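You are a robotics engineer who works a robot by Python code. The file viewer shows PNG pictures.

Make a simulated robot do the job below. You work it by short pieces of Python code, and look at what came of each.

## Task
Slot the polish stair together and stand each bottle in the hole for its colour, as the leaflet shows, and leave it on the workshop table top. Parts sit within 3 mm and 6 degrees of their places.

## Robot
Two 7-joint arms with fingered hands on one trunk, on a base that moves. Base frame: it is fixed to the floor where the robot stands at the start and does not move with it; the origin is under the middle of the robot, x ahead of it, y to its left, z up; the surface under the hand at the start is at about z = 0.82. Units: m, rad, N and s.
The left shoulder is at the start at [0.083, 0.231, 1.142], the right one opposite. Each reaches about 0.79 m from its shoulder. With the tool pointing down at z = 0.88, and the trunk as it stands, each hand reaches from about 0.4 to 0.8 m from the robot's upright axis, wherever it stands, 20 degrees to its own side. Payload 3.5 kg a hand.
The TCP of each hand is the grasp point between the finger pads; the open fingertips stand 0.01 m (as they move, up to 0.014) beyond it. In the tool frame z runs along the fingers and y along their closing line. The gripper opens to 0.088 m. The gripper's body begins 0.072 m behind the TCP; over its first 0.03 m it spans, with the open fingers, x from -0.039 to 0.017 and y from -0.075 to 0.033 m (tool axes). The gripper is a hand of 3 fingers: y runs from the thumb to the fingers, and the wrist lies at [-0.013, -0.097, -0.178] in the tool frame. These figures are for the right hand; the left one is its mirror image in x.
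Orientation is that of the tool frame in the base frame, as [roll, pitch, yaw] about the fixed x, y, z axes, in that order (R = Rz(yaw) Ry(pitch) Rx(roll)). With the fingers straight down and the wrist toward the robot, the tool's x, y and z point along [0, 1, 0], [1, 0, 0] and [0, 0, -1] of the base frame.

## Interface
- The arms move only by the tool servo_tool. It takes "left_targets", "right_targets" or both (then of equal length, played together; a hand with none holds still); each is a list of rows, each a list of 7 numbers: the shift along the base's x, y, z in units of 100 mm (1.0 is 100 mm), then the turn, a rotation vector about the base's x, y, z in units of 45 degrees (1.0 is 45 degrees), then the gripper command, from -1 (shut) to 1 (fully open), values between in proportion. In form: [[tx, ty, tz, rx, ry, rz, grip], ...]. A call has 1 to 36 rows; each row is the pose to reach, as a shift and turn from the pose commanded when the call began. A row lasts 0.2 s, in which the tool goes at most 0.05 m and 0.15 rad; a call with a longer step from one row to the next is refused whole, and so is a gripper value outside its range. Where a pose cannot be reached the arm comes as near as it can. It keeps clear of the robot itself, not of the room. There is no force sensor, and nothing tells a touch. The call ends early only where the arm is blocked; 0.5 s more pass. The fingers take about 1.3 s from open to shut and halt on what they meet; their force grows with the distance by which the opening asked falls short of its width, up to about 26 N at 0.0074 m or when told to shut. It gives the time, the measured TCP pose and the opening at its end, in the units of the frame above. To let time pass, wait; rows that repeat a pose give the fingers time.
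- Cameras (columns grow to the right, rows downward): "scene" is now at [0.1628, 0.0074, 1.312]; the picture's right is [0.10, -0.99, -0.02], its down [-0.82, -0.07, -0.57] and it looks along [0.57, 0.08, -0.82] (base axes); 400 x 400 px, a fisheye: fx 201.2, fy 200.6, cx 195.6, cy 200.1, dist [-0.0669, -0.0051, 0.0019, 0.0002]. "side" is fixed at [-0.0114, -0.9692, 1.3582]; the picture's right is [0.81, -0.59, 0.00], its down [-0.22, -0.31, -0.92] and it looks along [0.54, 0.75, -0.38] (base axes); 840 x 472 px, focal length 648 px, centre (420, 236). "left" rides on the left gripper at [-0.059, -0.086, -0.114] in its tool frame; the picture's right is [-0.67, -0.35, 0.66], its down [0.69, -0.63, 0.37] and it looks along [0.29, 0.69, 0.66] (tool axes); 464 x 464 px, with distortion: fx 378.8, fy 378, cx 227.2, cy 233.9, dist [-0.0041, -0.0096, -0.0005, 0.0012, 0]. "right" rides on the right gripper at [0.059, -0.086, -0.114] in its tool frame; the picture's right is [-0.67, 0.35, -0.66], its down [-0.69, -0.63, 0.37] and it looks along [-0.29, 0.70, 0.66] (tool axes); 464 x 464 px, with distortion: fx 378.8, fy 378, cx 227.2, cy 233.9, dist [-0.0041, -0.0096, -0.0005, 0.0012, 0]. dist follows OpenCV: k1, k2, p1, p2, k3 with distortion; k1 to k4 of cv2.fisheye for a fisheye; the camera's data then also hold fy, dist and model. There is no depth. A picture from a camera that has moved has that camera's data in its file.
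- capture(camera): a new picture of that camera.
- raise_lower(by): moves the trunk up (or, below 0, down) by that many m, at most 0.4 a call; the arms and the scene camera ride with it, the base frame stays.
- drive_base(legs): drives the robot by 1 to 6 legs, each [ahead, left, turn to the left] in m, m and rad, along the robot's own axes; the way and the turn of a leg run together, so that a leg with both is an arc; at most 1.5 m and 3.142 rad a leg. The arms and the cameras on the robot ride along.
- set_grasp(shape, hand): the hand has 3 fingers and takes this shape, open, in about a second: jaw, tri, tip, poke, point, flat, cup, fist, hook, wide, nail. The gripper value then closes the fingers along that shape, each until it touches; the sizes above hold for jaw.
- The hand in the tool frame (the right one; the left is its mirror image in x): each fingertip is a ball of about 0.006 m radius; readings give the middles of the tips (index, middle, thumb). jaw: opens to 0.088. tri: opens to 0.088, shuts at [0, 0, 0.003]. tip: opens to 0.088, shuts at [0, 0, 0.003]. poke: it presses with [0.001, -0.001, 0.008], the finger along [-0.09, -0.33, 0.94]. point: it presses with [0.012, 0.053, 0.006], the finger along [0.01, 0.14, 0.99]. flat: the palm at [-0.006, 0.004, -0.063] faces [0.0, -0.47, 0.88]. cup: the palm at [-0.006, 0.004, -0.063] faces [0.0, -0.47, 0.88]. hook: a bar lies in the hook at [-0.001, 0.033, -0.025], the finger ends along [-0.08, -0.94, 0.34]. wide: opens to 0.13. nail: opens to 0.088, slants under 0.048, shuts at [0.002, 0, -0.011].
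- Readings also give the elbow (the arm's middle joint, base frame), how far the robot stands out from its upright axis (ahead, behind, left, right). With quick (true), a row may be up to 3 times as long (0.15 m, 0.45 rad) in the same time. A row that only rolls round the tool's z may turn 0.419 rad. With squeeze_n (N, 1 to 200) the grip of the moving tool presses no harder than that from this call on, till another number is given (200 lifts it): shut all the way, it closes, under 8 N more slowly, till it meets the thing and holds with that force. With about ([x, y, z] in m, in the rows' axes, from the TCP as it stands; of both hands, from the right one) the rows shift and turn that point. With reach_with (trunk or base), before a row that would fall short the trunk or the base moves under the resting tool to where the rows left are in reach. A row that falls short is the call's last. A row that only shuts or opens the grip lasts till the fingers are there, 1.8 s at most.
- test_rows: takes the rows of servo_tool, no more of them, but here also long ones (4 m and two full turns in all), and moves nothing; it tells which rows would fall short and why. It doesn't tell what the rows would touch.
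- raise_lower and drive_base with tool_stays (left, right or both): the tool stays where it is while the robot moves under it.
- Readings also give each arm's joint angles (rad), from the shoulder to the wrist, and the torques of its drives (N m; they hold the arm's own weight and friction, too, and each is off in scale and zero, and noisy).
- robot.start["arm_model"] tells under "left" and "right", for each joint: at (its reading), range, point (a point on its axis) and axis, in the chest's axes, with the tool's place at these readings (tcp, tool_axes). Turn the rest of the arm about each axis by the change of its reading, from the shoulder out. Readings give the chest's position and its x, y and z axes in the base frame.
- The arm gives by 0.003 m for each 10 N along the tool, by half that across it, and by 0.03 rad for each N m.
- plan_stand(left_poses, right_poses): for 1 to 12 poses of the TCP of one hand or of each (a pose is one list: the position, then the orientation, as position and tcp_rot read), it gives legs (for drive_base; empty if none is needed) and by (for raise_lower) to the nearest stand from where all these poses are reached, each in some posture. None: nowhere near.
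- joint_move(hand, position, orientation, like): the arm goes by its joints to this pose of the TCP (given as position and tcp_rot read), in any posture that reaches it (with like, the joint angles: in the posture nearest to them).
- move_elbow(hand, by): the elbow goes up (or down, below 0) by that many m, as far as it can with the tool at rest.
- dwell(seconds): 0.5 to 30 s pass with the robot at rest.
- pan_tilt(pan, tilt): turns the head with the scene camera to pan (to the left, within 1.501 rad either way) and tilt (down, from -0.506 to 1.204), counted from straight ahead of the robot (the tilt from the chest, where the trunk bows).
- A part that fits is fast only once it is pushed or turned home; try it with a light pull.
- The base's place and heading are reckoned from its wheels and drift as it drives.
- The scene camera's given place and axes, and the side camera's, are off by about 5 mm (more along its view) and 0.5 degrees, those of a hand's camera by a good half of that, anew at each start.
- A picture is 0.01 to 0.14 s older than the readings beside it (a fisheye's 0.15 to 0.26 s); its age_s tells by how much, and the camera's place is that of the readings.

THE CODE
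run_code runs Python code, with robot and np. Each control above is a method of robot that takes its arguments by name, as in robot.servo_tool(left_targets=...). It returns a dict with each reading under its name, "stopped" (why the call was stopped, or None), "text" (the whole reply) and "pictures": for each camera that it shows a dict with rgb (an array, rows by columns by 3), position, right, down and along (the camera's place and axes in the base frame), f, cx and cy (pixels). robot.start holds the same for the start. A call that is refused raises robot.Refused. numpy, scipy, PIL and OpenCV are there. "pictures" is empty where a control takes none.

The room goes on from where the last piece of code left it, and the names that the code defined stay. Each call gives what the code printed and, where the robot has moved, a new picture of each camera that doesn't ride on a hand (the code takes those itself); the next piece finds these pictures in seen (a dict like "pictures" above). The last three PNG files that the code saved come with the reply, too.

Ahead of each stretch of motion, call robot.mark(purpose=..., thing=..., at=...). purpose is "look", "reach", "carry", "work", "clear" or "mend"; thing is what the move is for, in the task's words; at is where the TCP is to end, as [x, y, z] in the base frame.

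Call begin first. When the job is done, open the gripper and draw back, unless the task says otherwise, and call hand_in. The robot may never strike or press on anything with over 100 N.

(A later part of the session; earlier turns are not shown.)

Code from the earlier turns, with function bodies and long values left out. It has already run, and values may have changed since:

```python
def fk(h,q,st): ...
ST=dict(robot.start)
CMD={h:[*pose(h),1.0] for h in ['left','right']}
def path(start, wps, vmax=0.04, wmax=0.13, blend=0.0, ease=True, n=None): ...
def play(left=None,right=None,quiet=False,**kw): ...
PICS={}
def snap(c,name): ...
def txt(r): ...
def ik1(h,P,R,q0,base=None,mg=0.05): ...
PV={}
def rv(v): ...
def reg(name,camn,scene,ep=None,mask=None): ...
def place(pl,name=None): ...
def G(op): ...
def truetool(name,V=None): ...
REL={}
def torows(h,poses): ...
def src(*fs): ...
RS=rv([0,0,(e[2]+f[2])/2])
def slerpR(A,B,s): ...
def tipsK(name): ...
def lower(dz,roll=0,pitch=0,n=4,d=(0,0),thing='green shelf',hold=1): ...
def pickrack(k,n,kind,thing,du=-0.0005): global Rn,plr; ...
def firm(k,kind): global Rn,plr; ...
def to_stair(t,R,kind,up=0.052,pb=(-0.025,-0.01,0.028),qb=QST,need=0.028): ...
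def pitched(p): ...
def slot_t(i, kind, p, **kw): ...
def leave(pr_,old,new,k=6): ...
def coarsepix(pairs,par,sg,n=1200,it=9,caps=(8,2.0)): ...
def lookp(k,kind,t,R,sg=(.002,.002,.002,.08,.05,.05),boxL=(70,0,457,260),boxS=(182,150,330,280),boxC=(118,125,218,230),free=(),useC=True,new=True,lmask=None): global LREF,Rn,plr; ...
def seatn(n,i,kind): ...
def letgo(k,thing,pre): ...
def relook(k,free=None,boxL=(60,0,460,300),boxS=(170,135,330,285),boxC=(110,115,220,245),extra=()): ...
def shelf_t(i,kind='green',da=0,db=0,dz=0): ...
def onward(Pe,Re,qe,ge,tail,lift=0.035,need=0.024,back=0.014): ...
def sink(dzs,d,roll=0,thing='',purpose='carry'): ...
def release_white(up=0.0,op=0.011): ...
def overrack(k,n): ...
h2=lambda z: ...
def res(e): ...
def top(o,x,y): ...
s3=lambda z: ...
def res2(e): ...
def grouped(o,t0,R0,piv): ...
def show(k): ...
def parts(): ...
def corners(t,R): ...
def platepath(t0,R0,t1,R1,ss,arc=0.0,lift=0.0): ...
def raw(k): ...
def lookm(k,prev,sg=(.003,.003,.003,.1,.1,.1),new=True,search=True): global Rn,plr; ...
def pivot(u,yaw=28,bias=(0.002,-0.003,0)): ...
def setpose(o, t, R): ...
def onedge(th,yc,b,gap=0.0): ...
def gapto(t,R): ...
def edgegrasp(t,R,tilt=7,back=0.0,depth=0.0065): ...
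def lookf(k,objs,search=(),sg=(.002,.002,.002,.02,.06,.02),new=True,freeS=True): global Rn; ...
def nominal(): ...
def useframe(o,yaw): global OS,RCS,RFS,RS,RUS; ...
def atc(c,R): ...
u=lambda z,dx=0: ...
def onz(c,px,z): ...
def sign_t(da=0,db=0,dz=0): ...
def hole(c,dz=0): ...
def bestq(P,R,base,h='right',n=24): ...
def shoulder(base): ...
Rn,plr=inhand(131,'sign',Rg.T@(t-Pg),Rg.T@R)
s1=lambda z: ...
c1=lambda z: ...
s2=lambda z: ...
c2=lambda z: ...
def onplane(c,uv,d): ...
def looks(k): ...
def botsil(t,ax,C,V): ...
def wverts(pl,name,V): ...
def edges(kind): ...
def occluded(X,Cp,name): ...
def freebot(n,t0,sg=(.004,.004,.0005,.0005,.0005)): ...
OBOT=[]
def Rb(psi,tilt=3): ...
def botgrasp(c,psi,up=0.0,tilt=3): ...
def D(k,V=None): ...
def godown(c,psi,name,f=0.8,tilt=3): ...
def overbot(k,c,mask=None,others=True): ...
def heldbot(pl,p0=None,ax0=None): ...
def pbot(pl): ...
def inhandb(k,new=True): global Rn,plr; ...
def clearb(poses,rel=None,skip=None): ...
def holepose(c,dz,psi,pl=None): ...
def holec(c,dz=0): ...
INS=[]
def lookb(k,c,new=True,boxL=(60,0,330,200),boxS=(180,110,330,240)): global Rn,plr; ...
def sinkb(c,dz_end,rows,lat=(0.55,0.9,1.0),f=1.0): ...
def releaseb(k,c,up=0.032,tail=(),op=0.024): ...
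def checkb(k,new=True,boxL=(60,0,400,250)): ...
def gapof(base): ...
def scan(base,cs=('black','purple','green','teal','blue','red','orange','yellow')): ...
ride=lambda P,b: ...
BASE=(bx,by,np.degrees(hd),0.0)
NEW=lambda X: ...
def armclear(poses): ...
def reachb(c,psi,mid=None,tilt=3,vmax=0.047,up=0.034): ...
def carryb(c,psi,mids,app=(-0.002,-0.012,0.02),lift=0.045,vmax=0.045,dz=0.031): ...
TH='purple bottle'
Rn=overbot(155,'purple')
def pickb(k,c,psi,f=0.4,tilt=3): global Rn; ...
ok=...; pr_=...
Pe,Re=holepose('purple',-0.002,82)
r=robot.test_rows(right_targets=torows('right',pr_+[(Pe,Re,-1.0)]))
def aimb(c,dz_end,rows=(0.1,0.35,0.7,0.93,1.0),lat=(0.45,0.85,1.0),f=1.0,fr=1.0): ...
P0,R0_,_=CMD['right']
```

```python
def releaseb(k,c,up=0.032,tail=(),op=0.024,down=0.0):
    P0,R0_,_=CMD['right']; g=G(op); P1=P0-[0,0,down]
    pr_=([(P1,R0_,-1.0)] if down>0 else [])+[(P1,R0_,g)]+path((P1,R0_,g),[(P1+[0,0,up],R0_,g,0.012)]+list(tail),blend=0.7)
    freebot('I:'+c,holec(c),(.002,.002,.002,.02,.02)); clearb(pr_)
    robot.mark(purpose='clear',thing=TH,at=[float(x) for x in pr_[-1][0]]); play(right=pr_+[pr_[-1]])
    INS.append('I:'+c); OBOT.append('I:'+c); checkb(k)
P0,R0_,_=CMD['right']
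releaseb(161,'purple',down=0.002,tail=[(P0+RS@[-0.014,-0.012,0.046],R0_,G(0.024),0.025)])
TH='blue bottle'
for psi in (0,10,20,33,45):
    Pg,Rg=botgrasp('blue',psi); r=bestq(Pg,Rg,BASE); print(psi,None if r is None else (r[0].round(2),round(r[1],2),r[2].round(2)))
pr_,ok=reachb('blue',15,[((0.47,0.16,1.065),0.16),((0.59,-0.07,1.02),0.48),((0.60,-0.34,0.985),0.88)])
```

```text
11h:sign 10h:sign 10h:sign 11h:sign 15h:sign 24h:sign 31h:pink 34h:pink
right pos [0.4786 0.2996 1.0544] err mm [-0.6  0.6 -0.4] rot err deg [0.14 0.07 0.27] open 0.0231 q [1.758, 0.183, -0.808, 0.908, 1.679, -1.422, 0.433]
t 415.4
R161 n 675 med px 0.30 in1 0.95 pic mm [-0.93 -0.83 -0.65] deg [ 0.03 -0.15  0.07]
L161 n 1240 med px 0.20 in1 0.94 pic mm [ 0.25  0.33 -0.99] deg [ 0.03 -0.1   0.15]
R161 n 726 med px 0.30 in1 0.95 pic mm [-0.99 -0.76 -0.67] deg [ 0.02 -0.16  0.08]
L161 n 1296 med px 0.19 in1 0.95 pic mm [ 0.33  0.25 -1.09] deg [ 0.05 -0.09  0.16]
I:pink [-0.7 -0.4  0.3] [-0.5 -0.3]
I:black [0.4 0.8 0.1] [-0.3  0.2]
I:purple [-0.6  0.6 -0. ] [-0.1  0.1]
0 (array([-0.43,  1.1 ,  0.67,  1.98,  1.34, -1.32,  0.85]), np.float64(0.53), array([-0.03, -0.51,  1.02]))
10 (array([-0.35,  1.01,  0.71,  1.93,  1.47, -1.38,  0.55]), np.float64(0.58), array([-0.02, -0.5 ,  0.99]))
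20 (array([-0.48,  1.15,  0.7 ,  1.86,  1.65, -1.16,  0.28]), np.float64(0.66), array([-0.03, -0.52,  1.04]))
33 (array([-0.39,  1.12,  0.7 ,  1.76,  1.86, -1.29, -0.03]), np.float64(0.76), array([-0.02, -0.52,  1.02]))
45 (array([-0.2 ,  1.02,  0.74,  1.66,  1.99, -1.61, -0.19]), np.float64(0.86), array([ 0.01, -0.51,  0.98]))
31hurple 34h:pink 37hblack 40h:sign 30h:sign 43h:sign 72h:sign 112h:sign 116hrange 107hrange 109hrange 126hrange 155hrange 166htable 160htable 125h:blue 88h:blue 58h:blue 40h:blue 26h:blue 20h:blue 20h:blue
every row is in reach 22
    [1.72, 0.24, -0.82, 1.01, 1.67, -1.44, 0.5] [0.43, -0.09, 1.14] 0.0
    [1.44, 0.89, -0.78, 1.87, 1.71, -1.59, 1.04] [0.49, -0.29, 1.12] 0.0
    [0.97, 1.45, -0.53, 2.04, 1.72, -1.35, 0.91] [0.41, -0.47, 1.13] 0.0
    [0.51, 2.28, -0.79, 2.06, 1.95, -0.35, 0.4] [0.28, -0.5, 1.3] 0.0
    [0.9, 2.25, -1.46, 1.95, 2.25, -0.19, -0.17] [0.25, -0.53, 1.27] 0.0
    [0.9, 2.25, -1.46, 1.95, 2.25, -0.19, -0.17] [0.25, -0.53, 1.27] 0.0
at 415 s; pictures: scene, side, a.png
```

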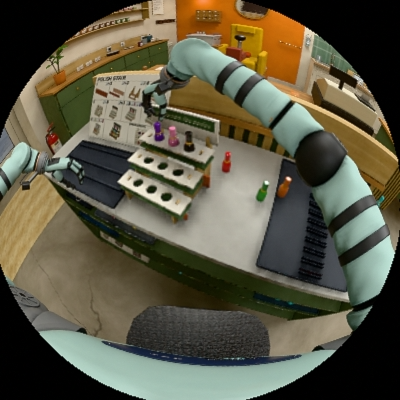

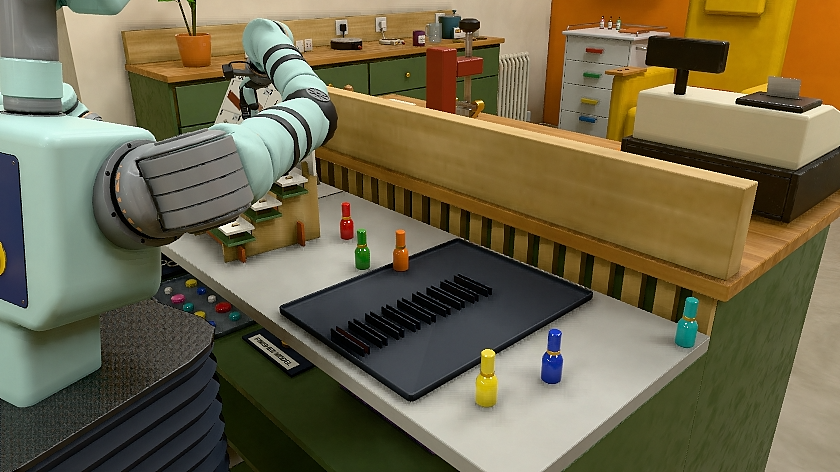

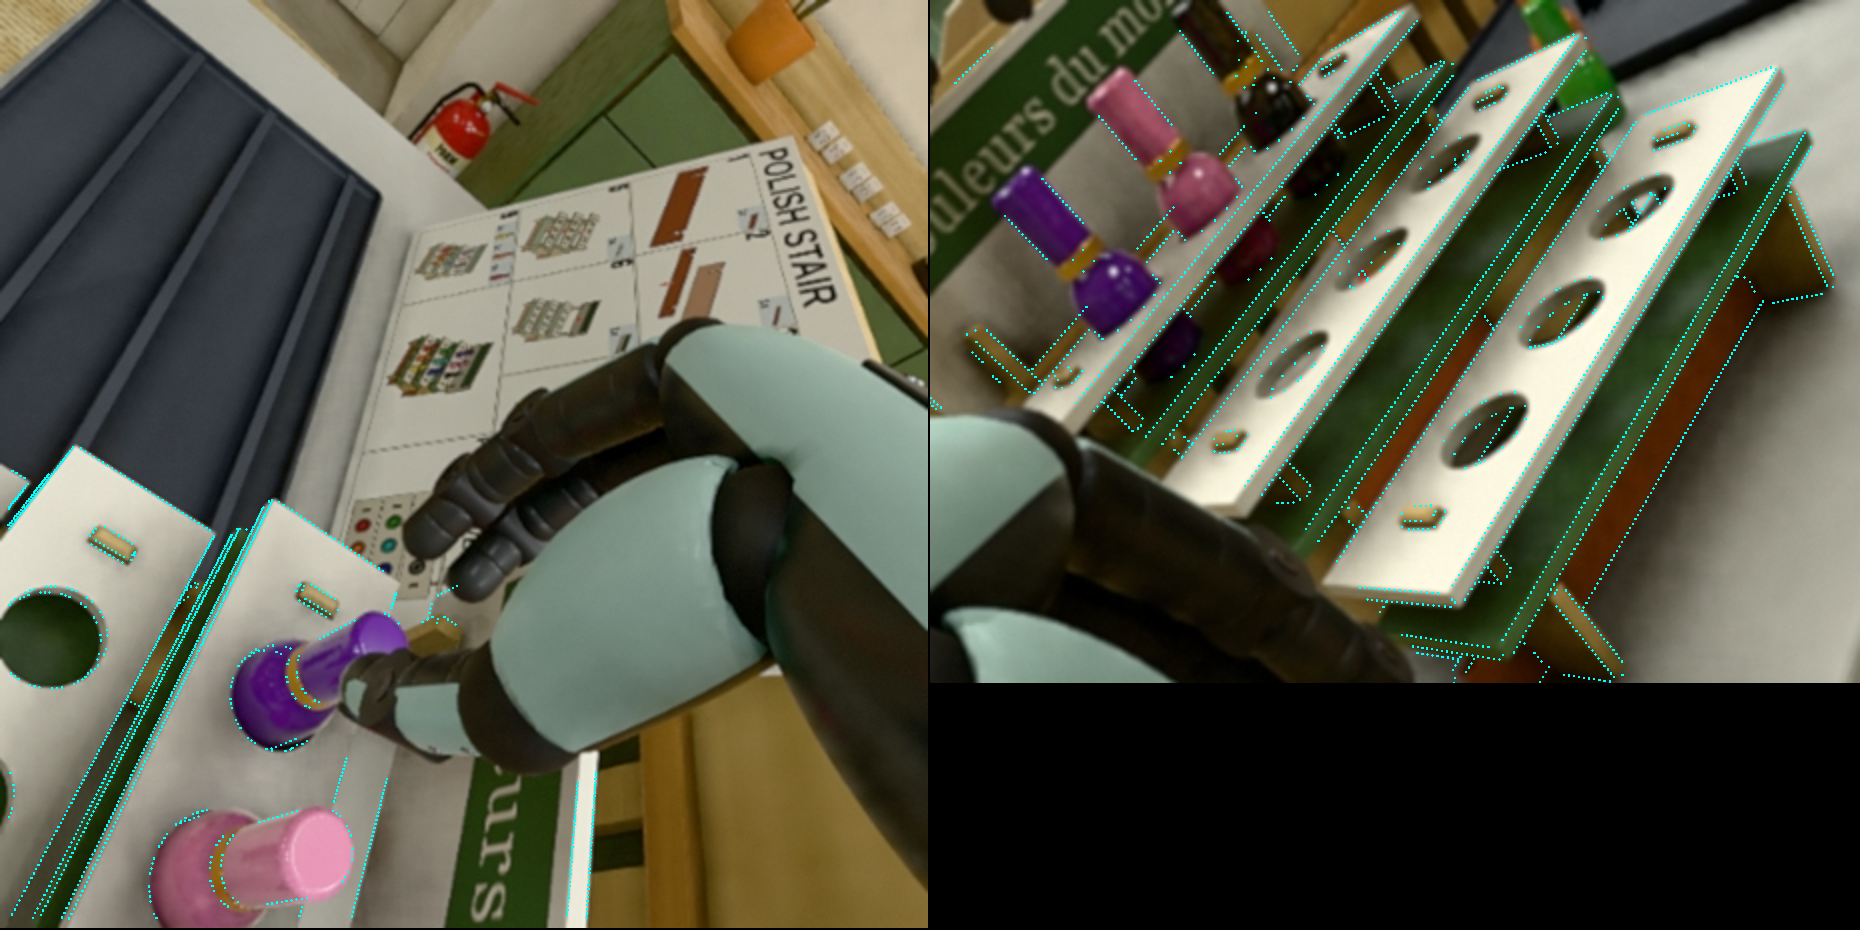

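```python
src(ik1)
def simq(poses,q=None):
    q=np.array(ST['right_joint angles'] if q is None else q); Qs=[]; El=[]
    for p in poses:
        q,e_=ik1('right',p[0],p[1],q); Qs.append(q.copy()); El.append(fk('right',q,ST)[2][3])
    return np.array(Qs),np.array(El)
def rpath(c,psi,mid,tilt=3,up=0.034,start=None):
    Pg,Rg=botgrasp(c,psi,tilt=tilt); P0,R0_,g0=start or CMD['right']; g=G(0.034)
    w=[(np.array(p),slerpR(R0_,Rg,s),g) for p,s in mid]+[(Pg+[0,0,up+0.028],Rg,g),(Pg+[0,0,up],Rg,g,0.02),(Pg,Rg,g,0.02)]
    return path((P0,R0_,g0),w,vmax=0.047,wmax=0.14,blend=1.0)
for psi in (-30,-15,0,15,33,50):
  for nm,mid in (('arc',[((0.47,0.16,1.065),0.16),((0.59,-0.07,1.02),0.48),((0.60,-0.34,0.985),0.88)]),('late',[((0.47,0.16,1.065),0.0),((0.59,-0.07,1.0),0.1),((0.60,-0.34,0.96),0.6)]),('early',[((0.47,0.16,1.065),0.3),((0.60,-0.07,1.0),0.8),((0.61,-0.34,0.96),1.0)])):
    Q_,E_=simq(rpath('blue',psi,mid)); print(psi,nm,Q_[-1].round(2),'elb',E_[-1].round(2),'max j2 %.2f j4 %.2f j6 %.2f'%(Q_[:,1].max(),Q_[:,3].max(),Q_[:,5].max()),'maxstep %.2f'%np.abs(np.diff(Q_,axis=0)).max())
```

```text
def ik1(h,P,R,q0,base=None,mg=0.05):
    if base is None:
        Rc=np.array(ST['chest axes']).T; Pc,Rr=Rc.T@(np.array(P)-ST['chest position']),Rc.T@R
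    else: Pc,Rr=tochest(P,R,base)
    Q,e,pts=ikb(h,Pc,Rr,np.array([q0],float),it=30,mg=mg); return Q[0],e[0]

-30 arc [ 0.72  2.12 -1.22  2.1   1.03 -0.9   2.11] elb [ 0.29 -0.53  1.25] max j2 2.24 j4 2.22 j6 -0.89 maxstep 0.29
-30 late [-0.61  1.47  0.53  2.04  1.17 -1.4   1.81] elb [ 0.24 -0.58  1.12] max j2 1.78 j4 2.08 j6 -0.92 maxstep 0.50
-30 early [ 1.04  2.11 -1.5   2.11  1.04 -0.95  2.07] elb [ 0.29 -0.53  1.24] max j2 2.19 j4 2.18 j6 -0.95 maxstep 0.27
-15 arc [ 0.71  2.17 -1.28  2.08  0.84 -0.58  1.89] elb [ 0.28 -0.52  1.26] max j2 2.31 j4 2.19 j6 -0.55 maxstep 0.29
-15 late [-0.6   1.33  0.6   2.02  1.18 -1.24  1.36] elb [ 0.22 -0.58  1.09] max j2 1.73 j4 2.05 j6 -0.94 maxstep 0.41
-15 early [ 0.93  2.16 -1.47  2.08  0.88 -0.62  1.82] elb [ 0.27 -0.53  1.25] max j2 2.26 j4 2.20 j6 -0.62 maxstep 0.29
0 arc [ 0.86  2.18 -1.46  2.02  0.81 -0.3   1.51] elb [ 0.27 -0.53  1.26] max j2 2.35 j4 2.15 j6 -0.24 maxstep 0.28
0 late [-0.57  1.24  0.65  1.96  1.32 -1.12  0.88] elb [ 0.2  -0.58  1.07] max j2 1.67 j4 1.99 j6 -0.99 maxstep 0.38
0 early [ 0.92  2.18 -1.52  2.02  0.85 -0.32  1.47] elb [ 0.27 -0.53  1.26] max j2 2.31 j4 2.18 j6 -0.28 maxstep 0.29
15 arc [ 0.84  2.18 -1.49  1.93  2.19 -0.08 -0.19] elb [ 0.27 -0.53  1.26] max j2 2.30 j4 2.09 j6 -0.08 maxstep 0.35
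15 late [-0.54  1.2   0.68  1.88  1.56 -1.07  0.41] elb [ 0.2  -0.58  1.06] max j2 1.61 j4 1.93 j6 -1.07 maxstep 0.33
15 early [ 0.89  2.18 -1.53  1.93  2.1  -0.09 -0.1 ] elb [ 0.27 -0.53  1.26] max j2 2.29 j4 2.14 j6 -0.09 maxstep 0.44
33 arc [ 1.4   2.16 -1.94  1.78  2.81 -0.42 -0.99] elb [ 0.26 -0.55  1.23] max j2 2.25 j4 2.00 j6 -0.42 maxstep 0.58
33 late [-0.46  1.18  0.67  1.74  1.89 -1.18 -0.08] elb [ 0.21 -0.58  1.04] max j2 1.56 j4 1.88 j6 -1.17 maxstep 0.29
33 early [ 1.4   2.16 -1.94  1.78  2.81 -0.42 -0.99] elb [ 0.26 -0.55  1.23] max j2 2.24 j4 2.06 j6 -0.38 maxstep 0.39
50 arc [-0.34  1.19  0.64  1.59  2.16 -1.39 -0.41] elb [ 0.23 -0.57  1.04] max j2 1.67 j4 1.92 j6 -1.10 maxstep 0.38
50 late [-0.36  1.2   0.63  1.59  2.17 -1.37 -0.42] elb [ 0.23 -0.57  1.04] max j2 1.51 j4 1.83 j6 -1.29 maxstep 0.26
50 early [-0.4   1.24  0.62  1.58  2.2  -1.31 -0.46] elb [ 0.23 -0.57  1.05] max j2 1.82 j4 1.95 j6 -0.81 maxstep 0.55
at 415 s; pictures: none, as the robot has not moved
```

```python
pr_,ok=reachb('blue',35,[((0.468,0.16,1.062),0.02),((0.575,-0.07,1.005),0.14),((0.595,-0.34,0.965),0.66)])
Q_,E_=simq(pr_); print('maxstep',np.abs(np.diff(Q_,axis=0)).max(),Q_[-1].round(2))
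assert ok and Q_[-1,5]<-0.9
robot.mark(purpose='reach',thing=TH,at=[float(x) for x in botgrasp('blue',35)[0]])
play(right=pr_)
Rn=overbot(162,'blue')
```

```text
31hurple 33h:pink 35hblack 44h:sign 33h:sign 47h:sign 80h:sign 111hgreen 99hrange 90hrange 102hrange 128hrange 149htable 143htable 118h:blue 79h:blue 52h:blue 39h:blue 26h:blue 20h:blue 20h:blue
every row is in reach 21
    [1.72, 0.24, -0.81, 1.01, 1.68, -1.44, 0.48] [0.43, -0.09, 1.13] 0.0
    [1.33, 0.88, -0.68, 1.82, 1.85, -1.55, 0.66] [0.48, -0.3, 1.09] 0.0
    [0.71, 1.39, -0.27, 1.93, 2.03, -1.34, 0.25] [0.4, -0.48, 1.09] 0.0
    [-0.37, 1.4, 0.66, 1.81, 2.09, -1.25, -0.02] [0.26, -0.57, 1.09] 0.0
    [-0.48, 1.22, 0.76, 1.74, 1.99, -1.26, -0.07] [0.22, -0.58, 1.06] 0.0
    [-0.48, 1.22, 0.76, 1.74, 1.99, -1.26, -0.07] [0.22, -0.58, 1.06] 0.0
maxstep 0.29795438491884274 [-0.48  1.22  0.76  1.74  1.99 -1.26 -0.07]
right pos [ 0.5776 -0.4687  0.9217] err mm [-0.1 -0.9 -1. ] rot err deg [-0.01 -0.09  0.25] open 0.0321 q [-0.473, 1.211, 0.777, 1.754, 1.984, -1.29, -0.054]
t 420.4
R162 n 51 med px 0.18 in1 0.98 pic mm [-0.02  0.58  0.18] deg [ 0.02 -0.06  0.04]
R162 n 51 med px 0.18 in1 0.98 pic mm [-0.17  0.13  0.17] deg [ 0.01 -0.05  0.04]
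bottle in tool [-0.  -0.8 33.1] cmd-true [-0.7  0.7  0.8] moved [-0.1  0.5  0.1] [[0.0044, 0.0226, 0.0026], [-0.0092, 0.023, 0.0029], [0.0002, -0.0239, 0.003]] elbow [0.2168, -0.5829, 1.0537]
at 420 s; pictures: scene, side, a.png
```

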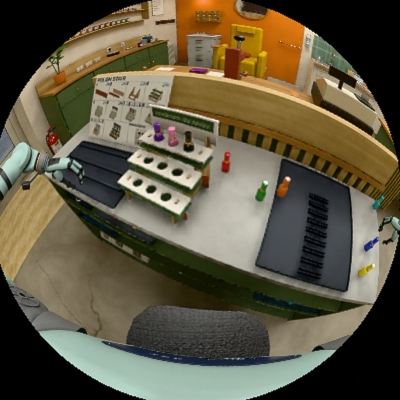

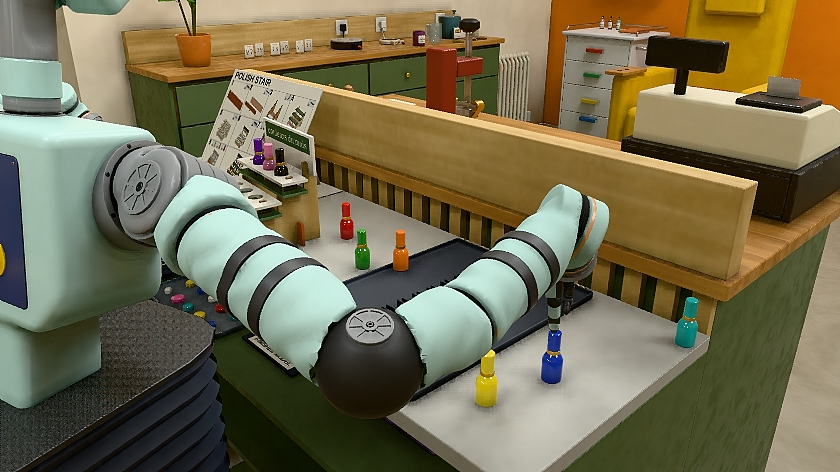

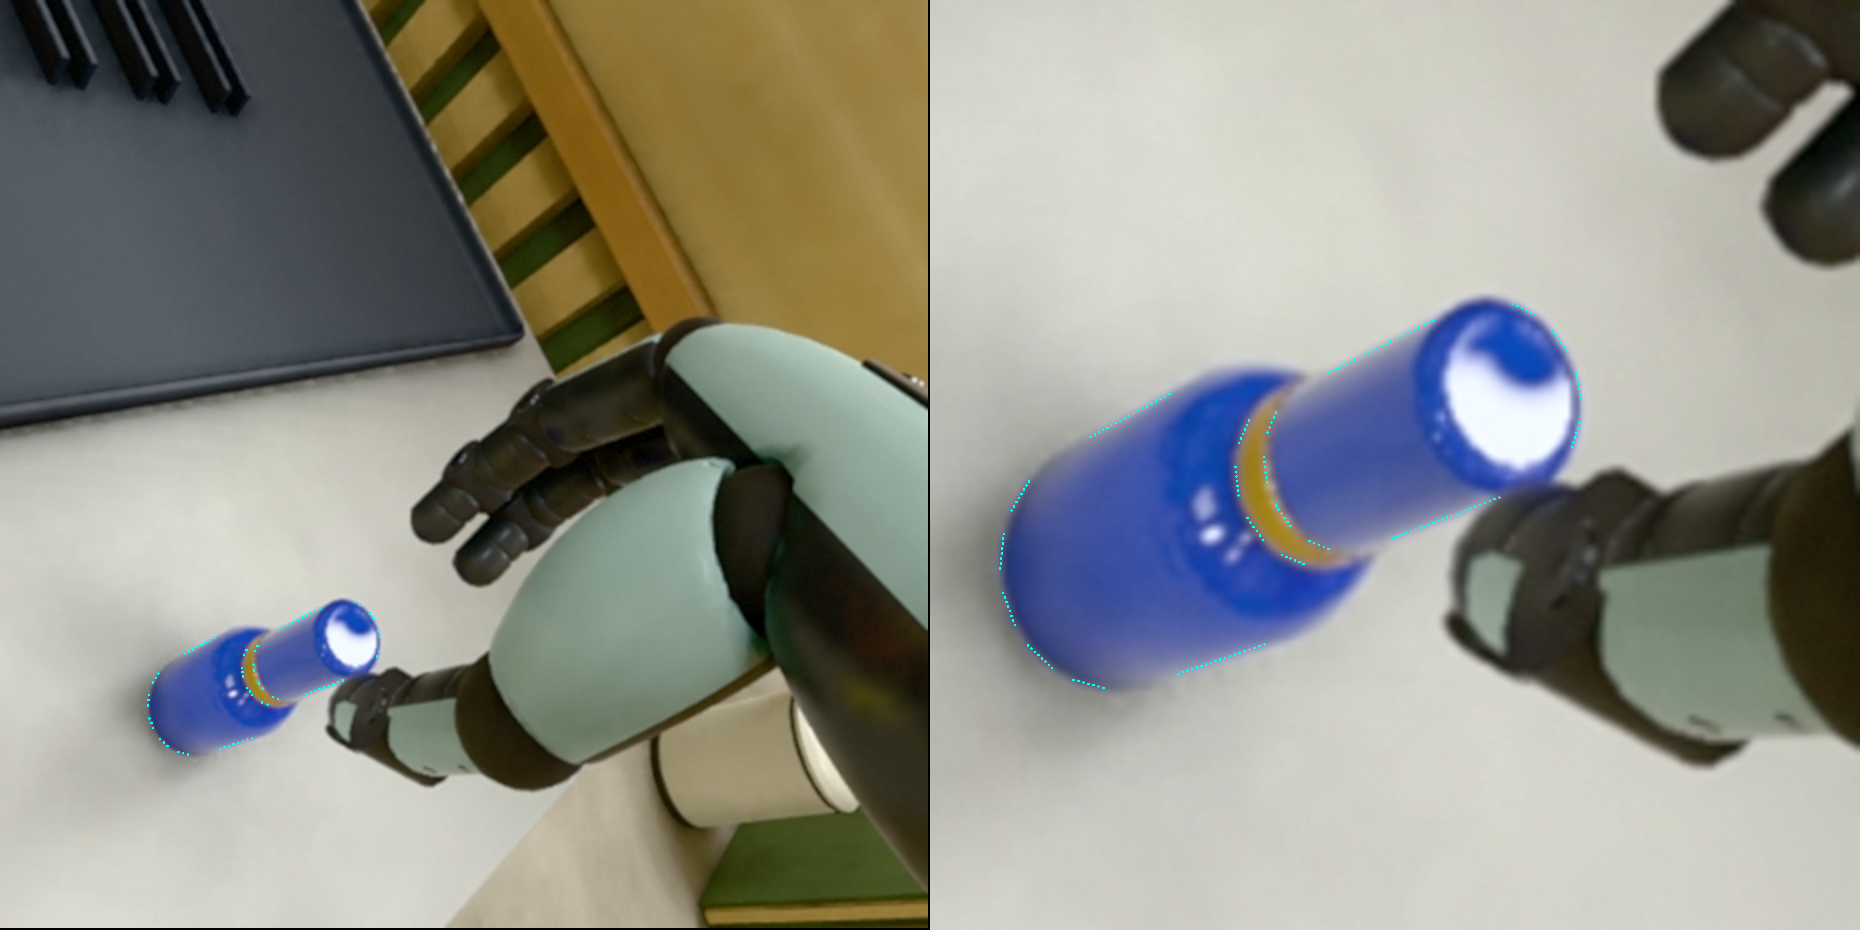

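```python
if pickb(163,'blue',35,f=0.6):
    print(holec('blue'))
    pr_,ok=carryb('blue',80,[((0.595,-0.36,0.975),0.3),((0.565,-0.08,1.015),0.8),((0.0,-0.11,0.026),1.0,'rel')])
    Q_,E_=simq(pr_); print('maxstep',np.abs(np.diff(Q_,axis=0)).max(),Q_[-1].round(2),E_[:,2].min())
```

```text
right pos [ 0.5762 -0.4663  0.888 ] err mm [-1.   0.5 -1.3] rot err deg [-0.01 -0.09  0.25] open 0.0321 q [-0.438, 1.159, 0.693, 1.751, 1.916, -1.234, -0.101]
t 421.7
R163 n 49 med px 0.21 in1 0.96 pic mm [-1.19 -0.56  0.81] deg [-0.    0.03  0.02]
R163 n 49 med px 0.21 in1 0.96 pic mm [-0.62  0.33  0.57] deg [0.03 0.02 0.02]
bottle in tool [-2.5  0.7 -1.5] cmd-true [-0.1  0.7  1.8] moved [ 0.  -0.6  0.3] [[0.0044, 0.0226, 0.0026], [-0.0092, 0.023, 0.0029], [0.0002, -0.0239, 0.003]] elbow [0.2106, -0.5792, 1.0326]
right pos [ 0.5762 -0.4663  0.8879] err mm [-1.   0.5 -1.4] rot err deg [ 0.09 -0.02  0.25] open 0.0122 q [-0.438, 1.159, 0.693, 1.751, 1.916, -1.234, -0.099]
t 423.4
coarse 0.28
R164 n 35 med px 0.16 in1 1.00 pic mm [0. 0. 0.] deg [0. 0. 0.]
pinch point in tool mm [-2.6 -0.3 -2.5] bottom [-2.4 -3.3 65. ] lean x,y deg [-0.2  2.5] open 0.0122 [[0.0056, 0.0102, 0.0032], [-0.0095, 0.0124, 0.0021], [0.0003, -0.0139, 0.0026]]
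sd [0.0003 0.0005 0.0007 0.0044 0.0027]
[0.4368 0.2104 0.9032]
10ptable 30ptable 49ptable 66ptable 81ptable 91ptable 98ptable 105ptable 111ptable 88prange 59prange 53prange 57pgreen 61pgreen 81h:sign 64ps:w3 37ps:w3 20ps:w3 19ps:w3 19ps:w3 11ps:w2 8ps:w2 8ps:w2
every row is in reach 23 [0.4343 0.2113 0.9993]
    [-0.43, 1.18, 0.7, 1.74, 1.93, -1.24, -0.09] [0.21, -0.58, 1.04] 0.0
    [-0.26, 1.51, 0.55, 1.86, 2.1, -1.22, 0.04] [0.29, -0.57, 1.11] 0.0
    [0.96, 1.4, -0.5, 1.98, 1.97, -1.32, 0.4] [0.42, -0.47, 1.11] 0.0
    [1.4, 0.89, -0.82, 2.0, 1.75, -1.51, 0.87] [0.48, -0.3, 1.1] 0.0
    [1.55, 0.47, -0.94, 1.59, 1.57, -1.46, 0.84] [0.47, -0.17, 1.1] 0.0
    [1.54, 0.46, -0.95, 1.58, 1.56, -1.46, 0.84] [0.46, -0.17, 1.09] 0.0
maxstep 0.5074507917456904 [ 1.54  0.46 -0.95  1.58  1.56 -1.46  0.84] 1.039097957792623
at 423 s; pictures: scene, side, a.png
```

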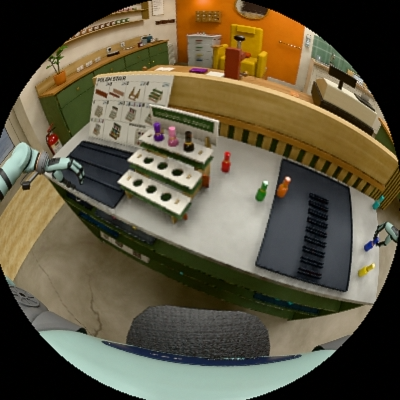

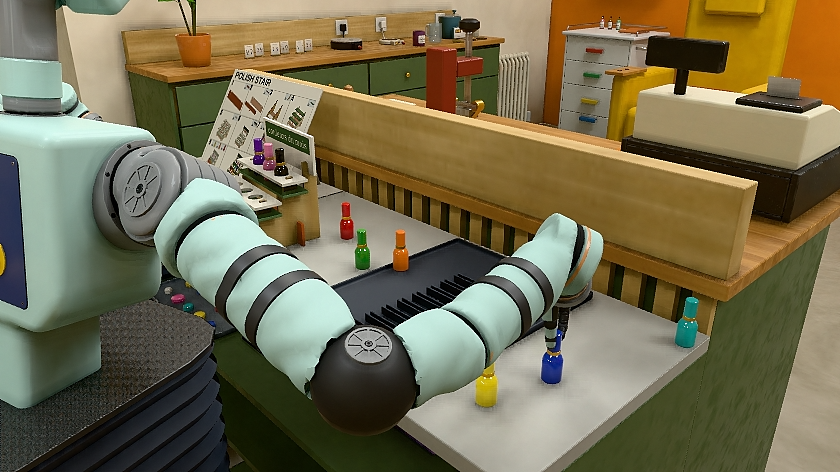

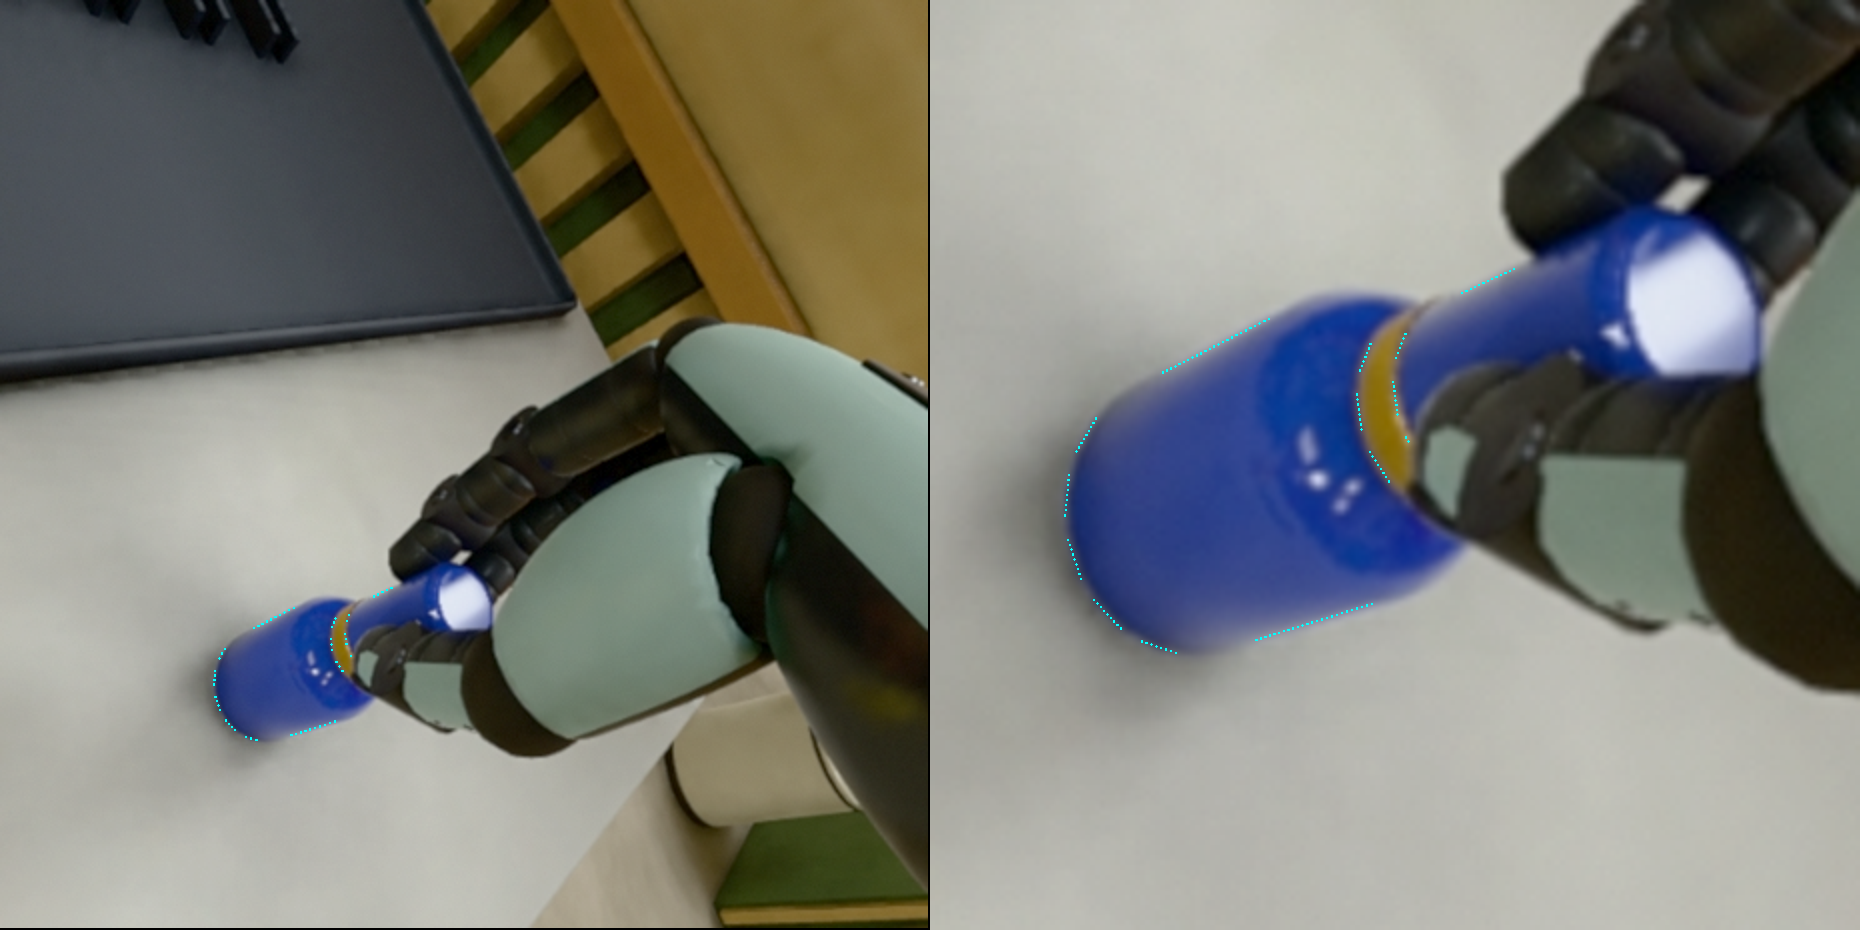

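```python
def cpath(c,psi,mids,app=(-0.002,-0.012,0.02),lift=0.045,vmax=0.045,dz=0.031):
    Ph,Rh=holepose(c,dz,psi); P0,R0_,_=CMD['right']
    w=[(P0+[0,0,lift],R0_,-1.0,0.022)]+[((np.array(p) if len(m)==0 else Ph+RS@np.array(p)),slerpR(R0_,Rh,s),-1.0) for p,s,*m in mids]+[(Ph+RS@np.array(app),Rh,-1.0,0.035),(Ph,Rh,-1.0,0.014)]
    pr_=path(CMD['right'],w,vmax=vmax,blend=1.0); return pr_+[pr_[-1]]
for s1,s2 in((0.3,0.8),(0.45,0.95),(0.6,1.0)):
  for z1,z2 in((0.975,1.015),(0.955,0.995)):
    for x in (0.0,0.025):
        m=[((0.595+x,-0.36,z1),s1),((0.565+x,-0.08,z2),s2),((-0.004,-0.11,0.026),1.0,'rel')]
        Q_,E_=simq(cpath('blue',80,m)); print(s1,s2,z1,x,len(Q_),'maxstep %.2f'%np.abs(np.diff(Q_,axis=0)).max(),'j2max %.2f'%Q_[:,1].max(),Q_[-1].round(2),E_[-1].round(2))
```

```text
0.3 0.8 0.975 0.0 23 maxstep 0.52 j2max 1.77 [ 1.54  0.46 -0.95  1.58  1.56 -1.45  0.84] [ 0.46 -0.17  1.1 ]
0.3 0.8 0.975 0.025 24 maxstep 0.32 j2max 1.69 [ 1.54  0.46 -0.94  1.58  1.56 -1.46  0.84] [ 0.46 -0.17  1.09]
0.3 0.8 0.955 0.0 23 maxstep 0.38 j2max 1.67 [ 1.54  0.46 -0.94  1.58  1.56 -1.46  0.84] [ 0.46 -0.17  1.09]
0.3 0.8 0.955 0.025 24 maxstep 0.26 j2max 1.60 [ 1.53  0.45 -0.92  1.58  1.56 -1.48  0.84] [ 0.46 -0.17  1.09]
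0.45 0.95 0.975 0.0 24 maxstep 0.38 j2max 1.70 [ 1.55  0.47 -0.96  1.58  1.57 -1.44  0.84] [ 0.47 -0.17  1.1 ]
0.45 0.95 0.975 0.025 24 maxstep 0.26 j2max 1.63 [ 1.54  0.46 -0.95  1.58  1.56 -1.45  0.84] [ 0.46 -0.17  1.1 ]
0.45 0.95 0.955 0.0 24 maxstep 0.29 j2max 1.61 [ 1.54  0.46 -0.95  1.58  1.56 -1.46  0.84] [ 0.46 -0.17  1.09]
0.45 0.95 0.955 0.025 24 maxstep 0.23 j2max 1.55 [ 1.53  0.45 -0.93  1.58  1.56 -1.47  0.84] [ 0.46 -0.17  1.09]
0.6 1.0 0.975 0.0 24 maxstep 0.34 j2max 1.66 [ 1.56  0.47 -0.97  1.58  1.57 -1.43  0.84] [ 0.47 -0.17  1.1 ]
0.6 1.0 0.975 0.025 25 maxstep 0.23 j2max 1.58 [ 1.54  0.46 -0.95  1.58  1.56 -1.45  0.84] [ 0.46 -0.17  1.09]
0.6 1.0 0.955 0.0 25 maxstep 0.26 j2max 1.56 [ 1.54  0.46 -0.95  1.58  1.56 -1.46  0.84] [ 0.46 -0.17  1.09]
0.6 1.0 0.955 0.025 25 maxstep 0.20 j2max 1.52 [ 1.53  0.45 -0.93  1.58  1.56 -1.47  0.84] [ 0.46 -0.17  1.09]
at 423 s; pictures: none, as the robot has not moved
```

```python
pr_,ok=carryb('blue',80,[((0.615,-0.36,0.96),0.45),((0.58,-0.08,1.005),0.95),((-0.006,-0.11,0.026),1.0,'rel')],app=(-0.003,-0.012,0.02))
assert ok
robot.mark(purpose='carry',thing=TH,at=[float(x) for x in pr_[-1][0]])
play(right=pr_); OBOT.remove('B:blue')
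lookb(165,'blue',boxL=(160,0,320,120))
```

```text
10ptable 29ptable 46ptable 58ptable 67ptable 75ptable 82ptable 89ptable 96ptable 96prange 59prange 40prange 45prange 49pgreen 60pgreen 76h:sign 60ps:w3 36ps:w3 23ps:w3 21ps:w3 20ps:w3 11ps:w2 8ps:w2 8ps:w2
every row is in reach 24 [0.4343 0.2113 0.9993]
    [-0.43, 1.18, 0.7, 1.74, 1.93, -1.24, -0.09] [0.21, -0.58, 1.04] 0.0
    [0.04, 1.55, 0.24, 1.78, 2.2, -1.22, -0.13] [0.32, -0.55, 1.11] 0.0
    [1.09, 1.19, -0.57, 1.9, 1.97, -1.43, 0.36] [0.45, -0.41, 1.09] 0.0
    [1.51, 0.65, -0.9, 1.83, 1.66, -1.53, 0.93] [0.48, -0.22, 1.1] 0.0
    [1.54, 0.46, -0.94, 1.58, 1.56, -1.46, 0.84] [0.46, -0.17, 1.09] 0.0
right pos [0.4319 0.2116 0.997 ] err mm [-2.4  0.3 -2.3] rot err deg [ 0.14 -0.04  0.11] open 0.0125 q [1.532, 0.466, -0.935, 1.618, 1.555, -1.477, 0.864]
t 429.2
R165 n 34 med px 0.27 in1 0.94 pic mm [-0.5 -0.3  0. ] deg [ 0.06 -0.06  0.06]
L165 n 1228 med px 0.20 in1 0.93 pic mm [ 0.08  0.35 -1.03] deg [ 0.04 -0.11  0.15]
search 0.26
R165 n 1065 med px 0.21 in1 0.96 pic mm [-0.88 -0.12 -0.01] deg [-0.01 -0.13 -0.07]
L165 n 1232 med px 0.20 in1 0.95 pic mm [ 0.12  0.25 -1.15] deg [ 0.07 -0.1   0.16]
pinch point in tool mm [-4.2  1.2 -1. ] bottom [-1.4 -1.9 66.3] lean x,y deg [-2.3  2.6] open 0.0125 [[0.0047, 0.0091, 0.0015], [-0.0089, 0.0125, 0.0026], [0.001, -0.0121, 0.0013]]
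BOTTOM off (a,b,h) [-2.23  1.33 28.38] lean (a,b) deg [ 2.02 -0.51] cmd-true [1.7 0.6 1.3] elbow [0.4693, -0.1662, 1.0902]
at 429 s; pictures: scene, side, a.png
```

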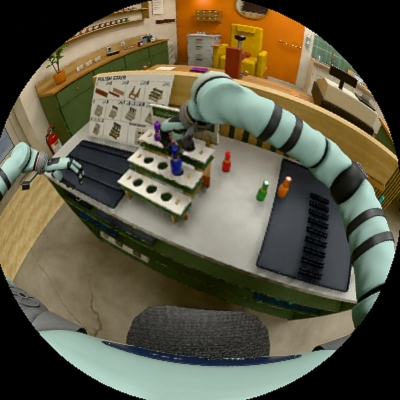

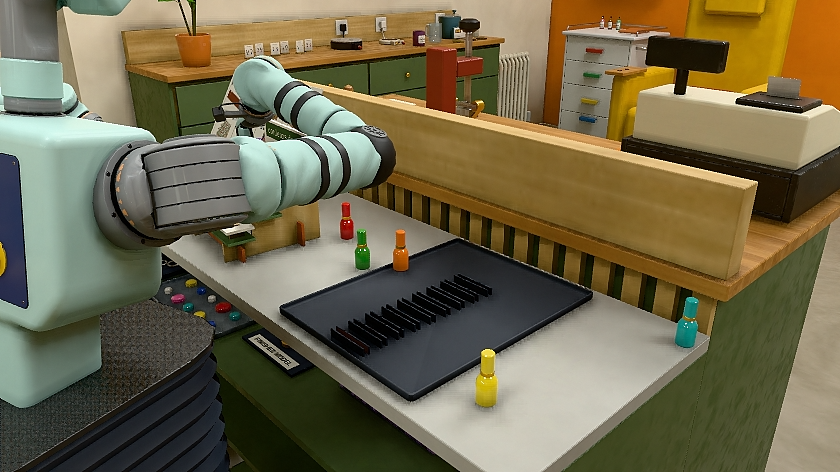

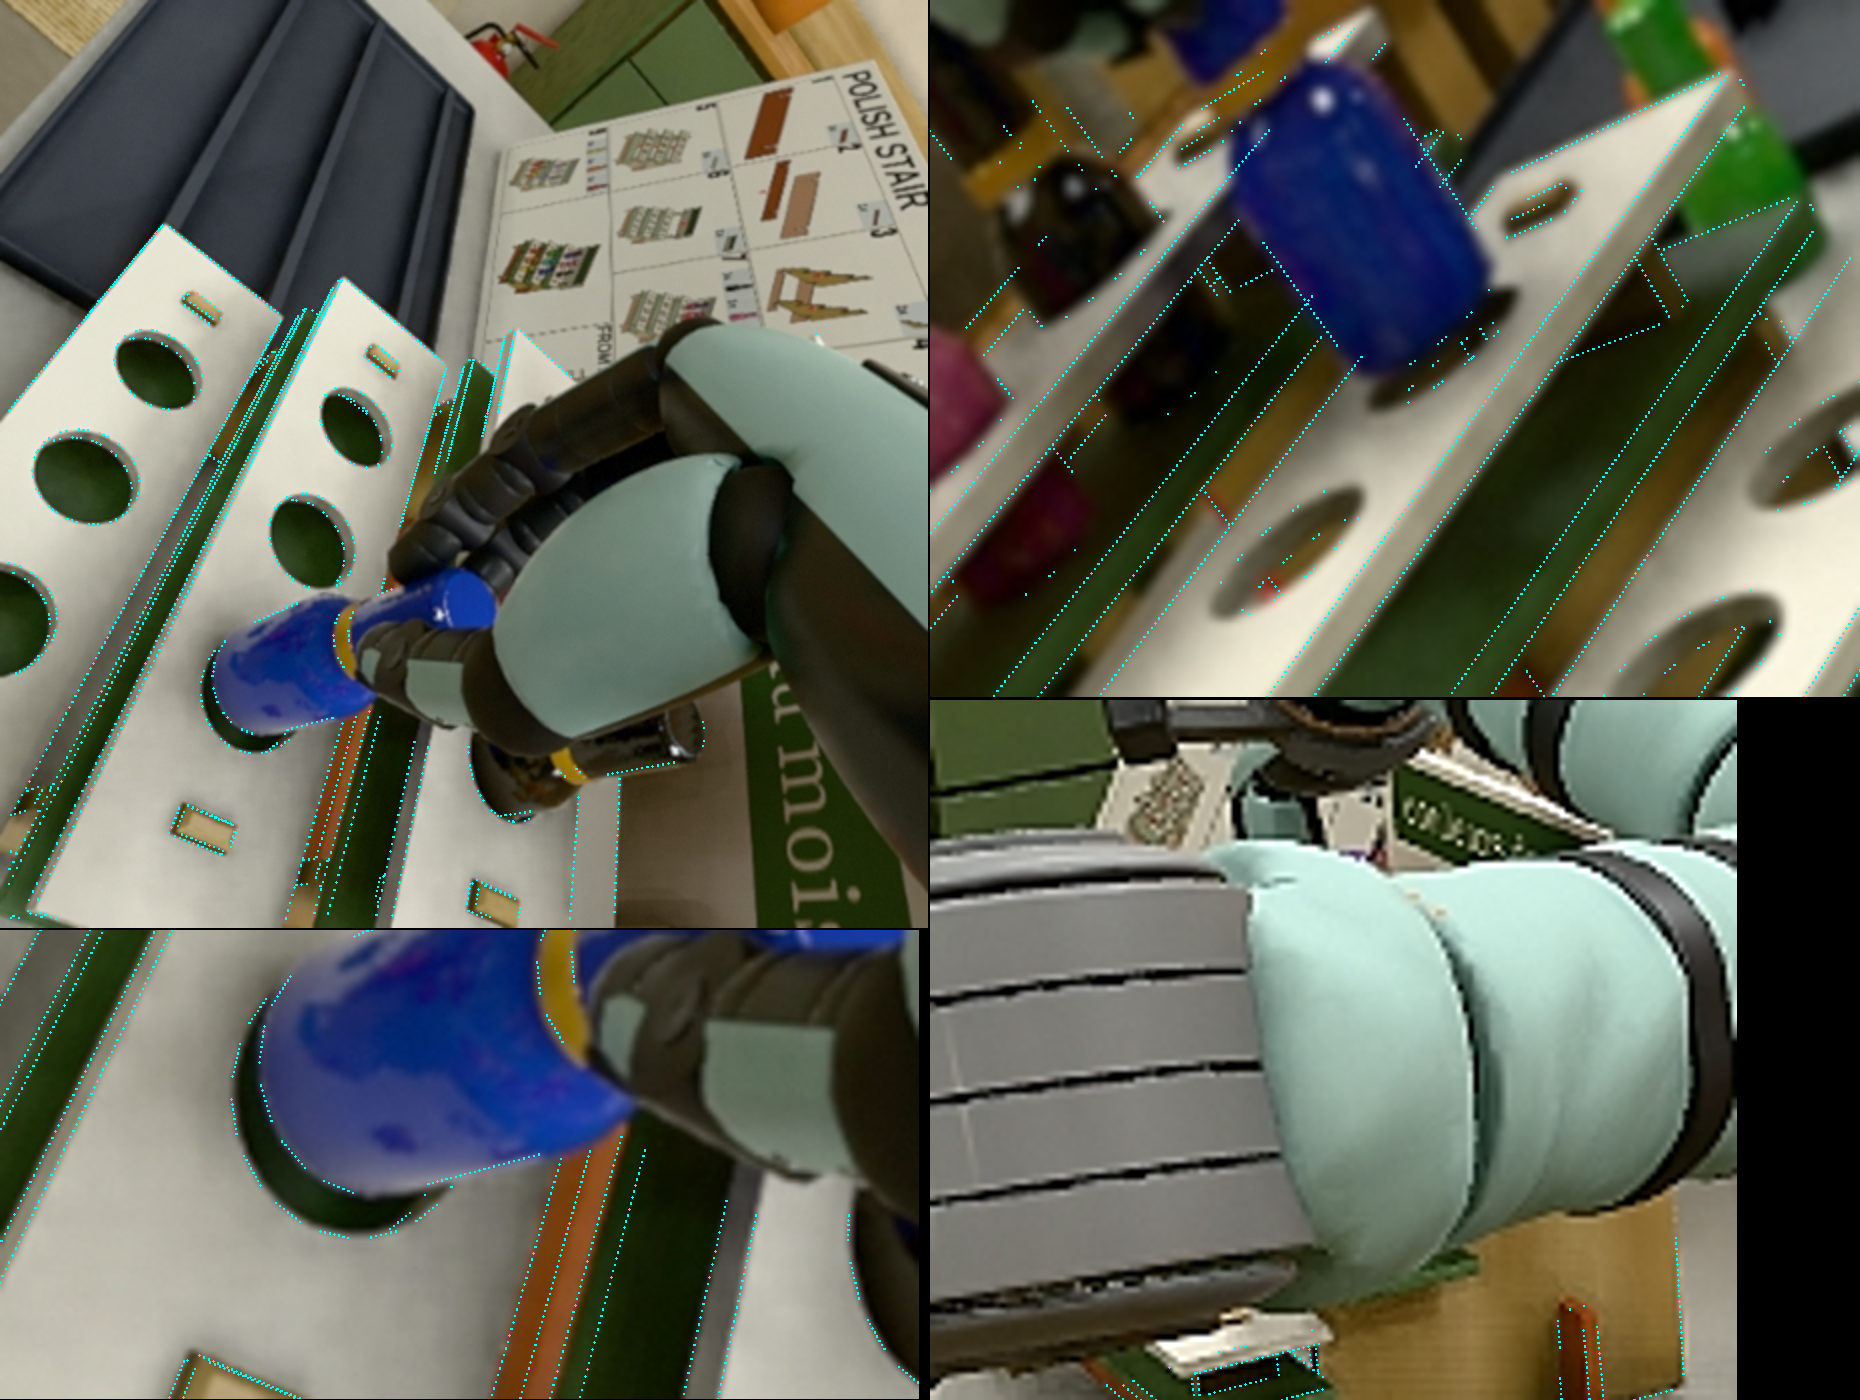

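```python
aimb('blue',0.0215,rows=(0.1,0.35,0.75,1.0),f=0.8)
lookb(166,'blue',boxL=(160,0,320,120))
```

```text
tcp shift [-0.5 -0.5 -7. ]
5ps:w2 4ps:w2 1ps:w2 0ps:w2 0ps:w2
right pos [0.4331 0.21   0.9933] err mm [-0.6 -0.8  1. ] rot err deg [0.17 0.14 0.11] open 0.0125 q [1.532, 0.464, -0.951, 1.628, 1.527, -1.484, 0.871]
t 430.4
R166 n 34 med px 0.23 in1 0.94 pic mm [-0.5 -0.3  0. ] deg [ 0.06 -0.06  0.06]
L166 n 1215 med px 0.20 in1 0.93 pic mm [ 0.16  0.3  -1.12] deg [ 0.06 -0.1   0.16]

Python died in this piece (out of memory, or a crash in a library). The names are as they were before it; the robot is as its last call left it.
at 430 s; pictures: scene, side
```

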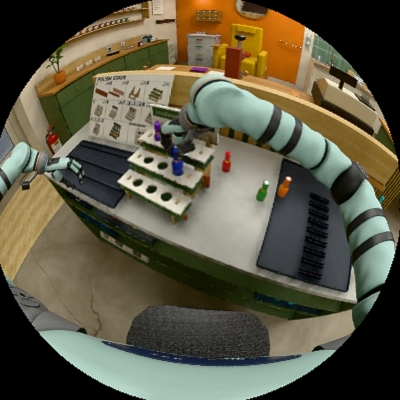

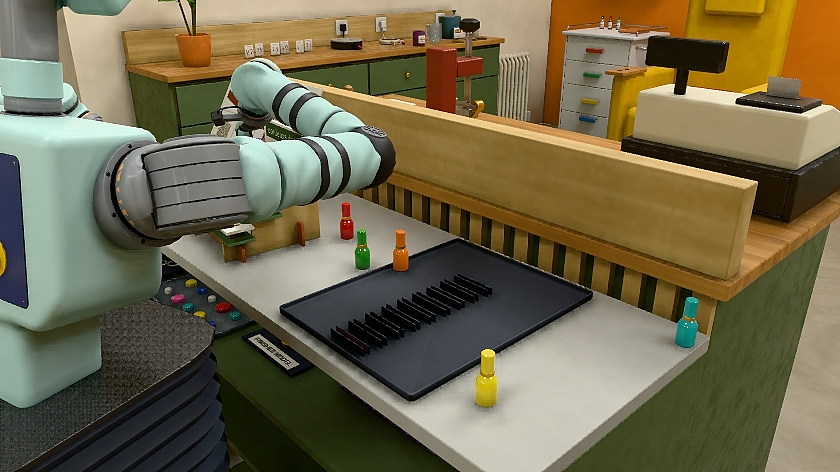

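```python
import resource,sys,gc
print('maxrss MB',resource.getrusage(resource.RUSAGE_SELF).ru_maxrss/1e3)
def sz(o,d=0):
    if isinstance(o,np.ndarray): return o.nbytes
    if d<4 and isinstance(o,dict): return sum(sz(v,d+1) for v in o.values())
    if d<4 and isinstance(o,(list,tuple)): return sum(sz(v,d+1) for v in o)
    return 0
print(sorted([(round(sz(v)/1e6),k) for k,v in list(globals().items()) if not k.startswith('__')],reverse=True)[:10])
print(plr,Rn,CMD['right'][0]); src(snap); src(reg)
_play=play; _mark=robot.mark
def _aim(c,dz_end,rows,lat=(0.45,0.85,1.0),f=1.0,fr=1.0):
    t,R=place(plr,Rn); off=t-holec(c); P0,R0_,g=CMD['right']; Pt,Rt=truetool(Rn)
    v=np.cross(R[:,2],[0,0,1.]); v=v/np.linalg.norm(v)*np.arcsin(np.linalg.norm(v))*fr
    dR=rv(v); tb=t-f*np.r_[off[:2],0]-[0,0,(off[2]-dz_end)]
    return [tb+dR@(Pt-t)+(P0-Pt),dR@R0_,g]
newcmd=_aim('blue',0.0215,None,f=0.8); print(newcmd[0],(newcmd[0]-CMD['right'][0])*1e3)
```

```text
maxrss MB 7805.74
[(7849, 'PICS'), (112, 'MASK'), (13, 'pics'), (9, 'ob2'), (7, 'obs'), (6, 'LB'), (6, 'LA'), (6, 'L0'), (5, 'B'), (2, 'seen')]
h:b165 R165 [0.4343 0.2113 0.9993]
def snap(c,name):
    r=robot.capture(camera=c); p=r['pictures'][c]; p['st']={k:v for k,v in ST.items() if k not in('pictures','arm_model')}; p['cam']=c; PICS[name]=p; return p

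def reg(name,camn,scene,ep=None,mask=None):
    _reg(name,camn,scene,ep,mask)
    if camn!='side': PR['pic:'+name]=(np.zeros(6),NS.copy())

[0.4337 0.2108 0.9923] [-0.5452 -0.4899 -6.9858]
at 430 s; pictures: none, as the robot has not moved
```

```python
print({k:(v.shape,v.dtype) if isinstance(v,np.ndarray) else type(v) for k,v in PICS['R165'].items()})
big={}
for n,p in PICS.items():
    for k,v in p.items(): big[k]=big.get(k,0)+sz(v)
print({k:round(v/1e6) for k,v in big.items() if v>1e6})
CMD['right']=newcmd
r=robot.capture(camera='right'); print([k for k in r if k!='pictures']); print(r['text'][:900])
```

```text
{'position': ((3,), dtype('float64')), 'right': ((3,), dtype('float64')), 'down': ((3,), dtype('float64')), 'along': ((3,), dtype('float64')), 'f': <class 'float'>, 'cx': <class 'float'>, 'cy': <class 'float'>, 'fy': <class 'float'>, 'dist': ((5,), dtype('float64')), 'model': <class 'str'>, 'age_s': <class 'float'>, 'rgb': ((464, 464, 3), dtype('uint8')), 'st': <class 'dict'>, 'cam': <class 'str'>, 'ep': <class 'NoneType'>, 'M': ((3, 3), dtype('float64')), 'odt': ((12, 464, 464), dtype('float64')), 'lin': ((464, 464, 3), dtype('float64'))}
{'rgb': 368, 'lin': 2510, 'odt': 4971}
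['stopped', 'text', 'taken']
taken
at 430 s; pictures: none, as the robot has not moved
```

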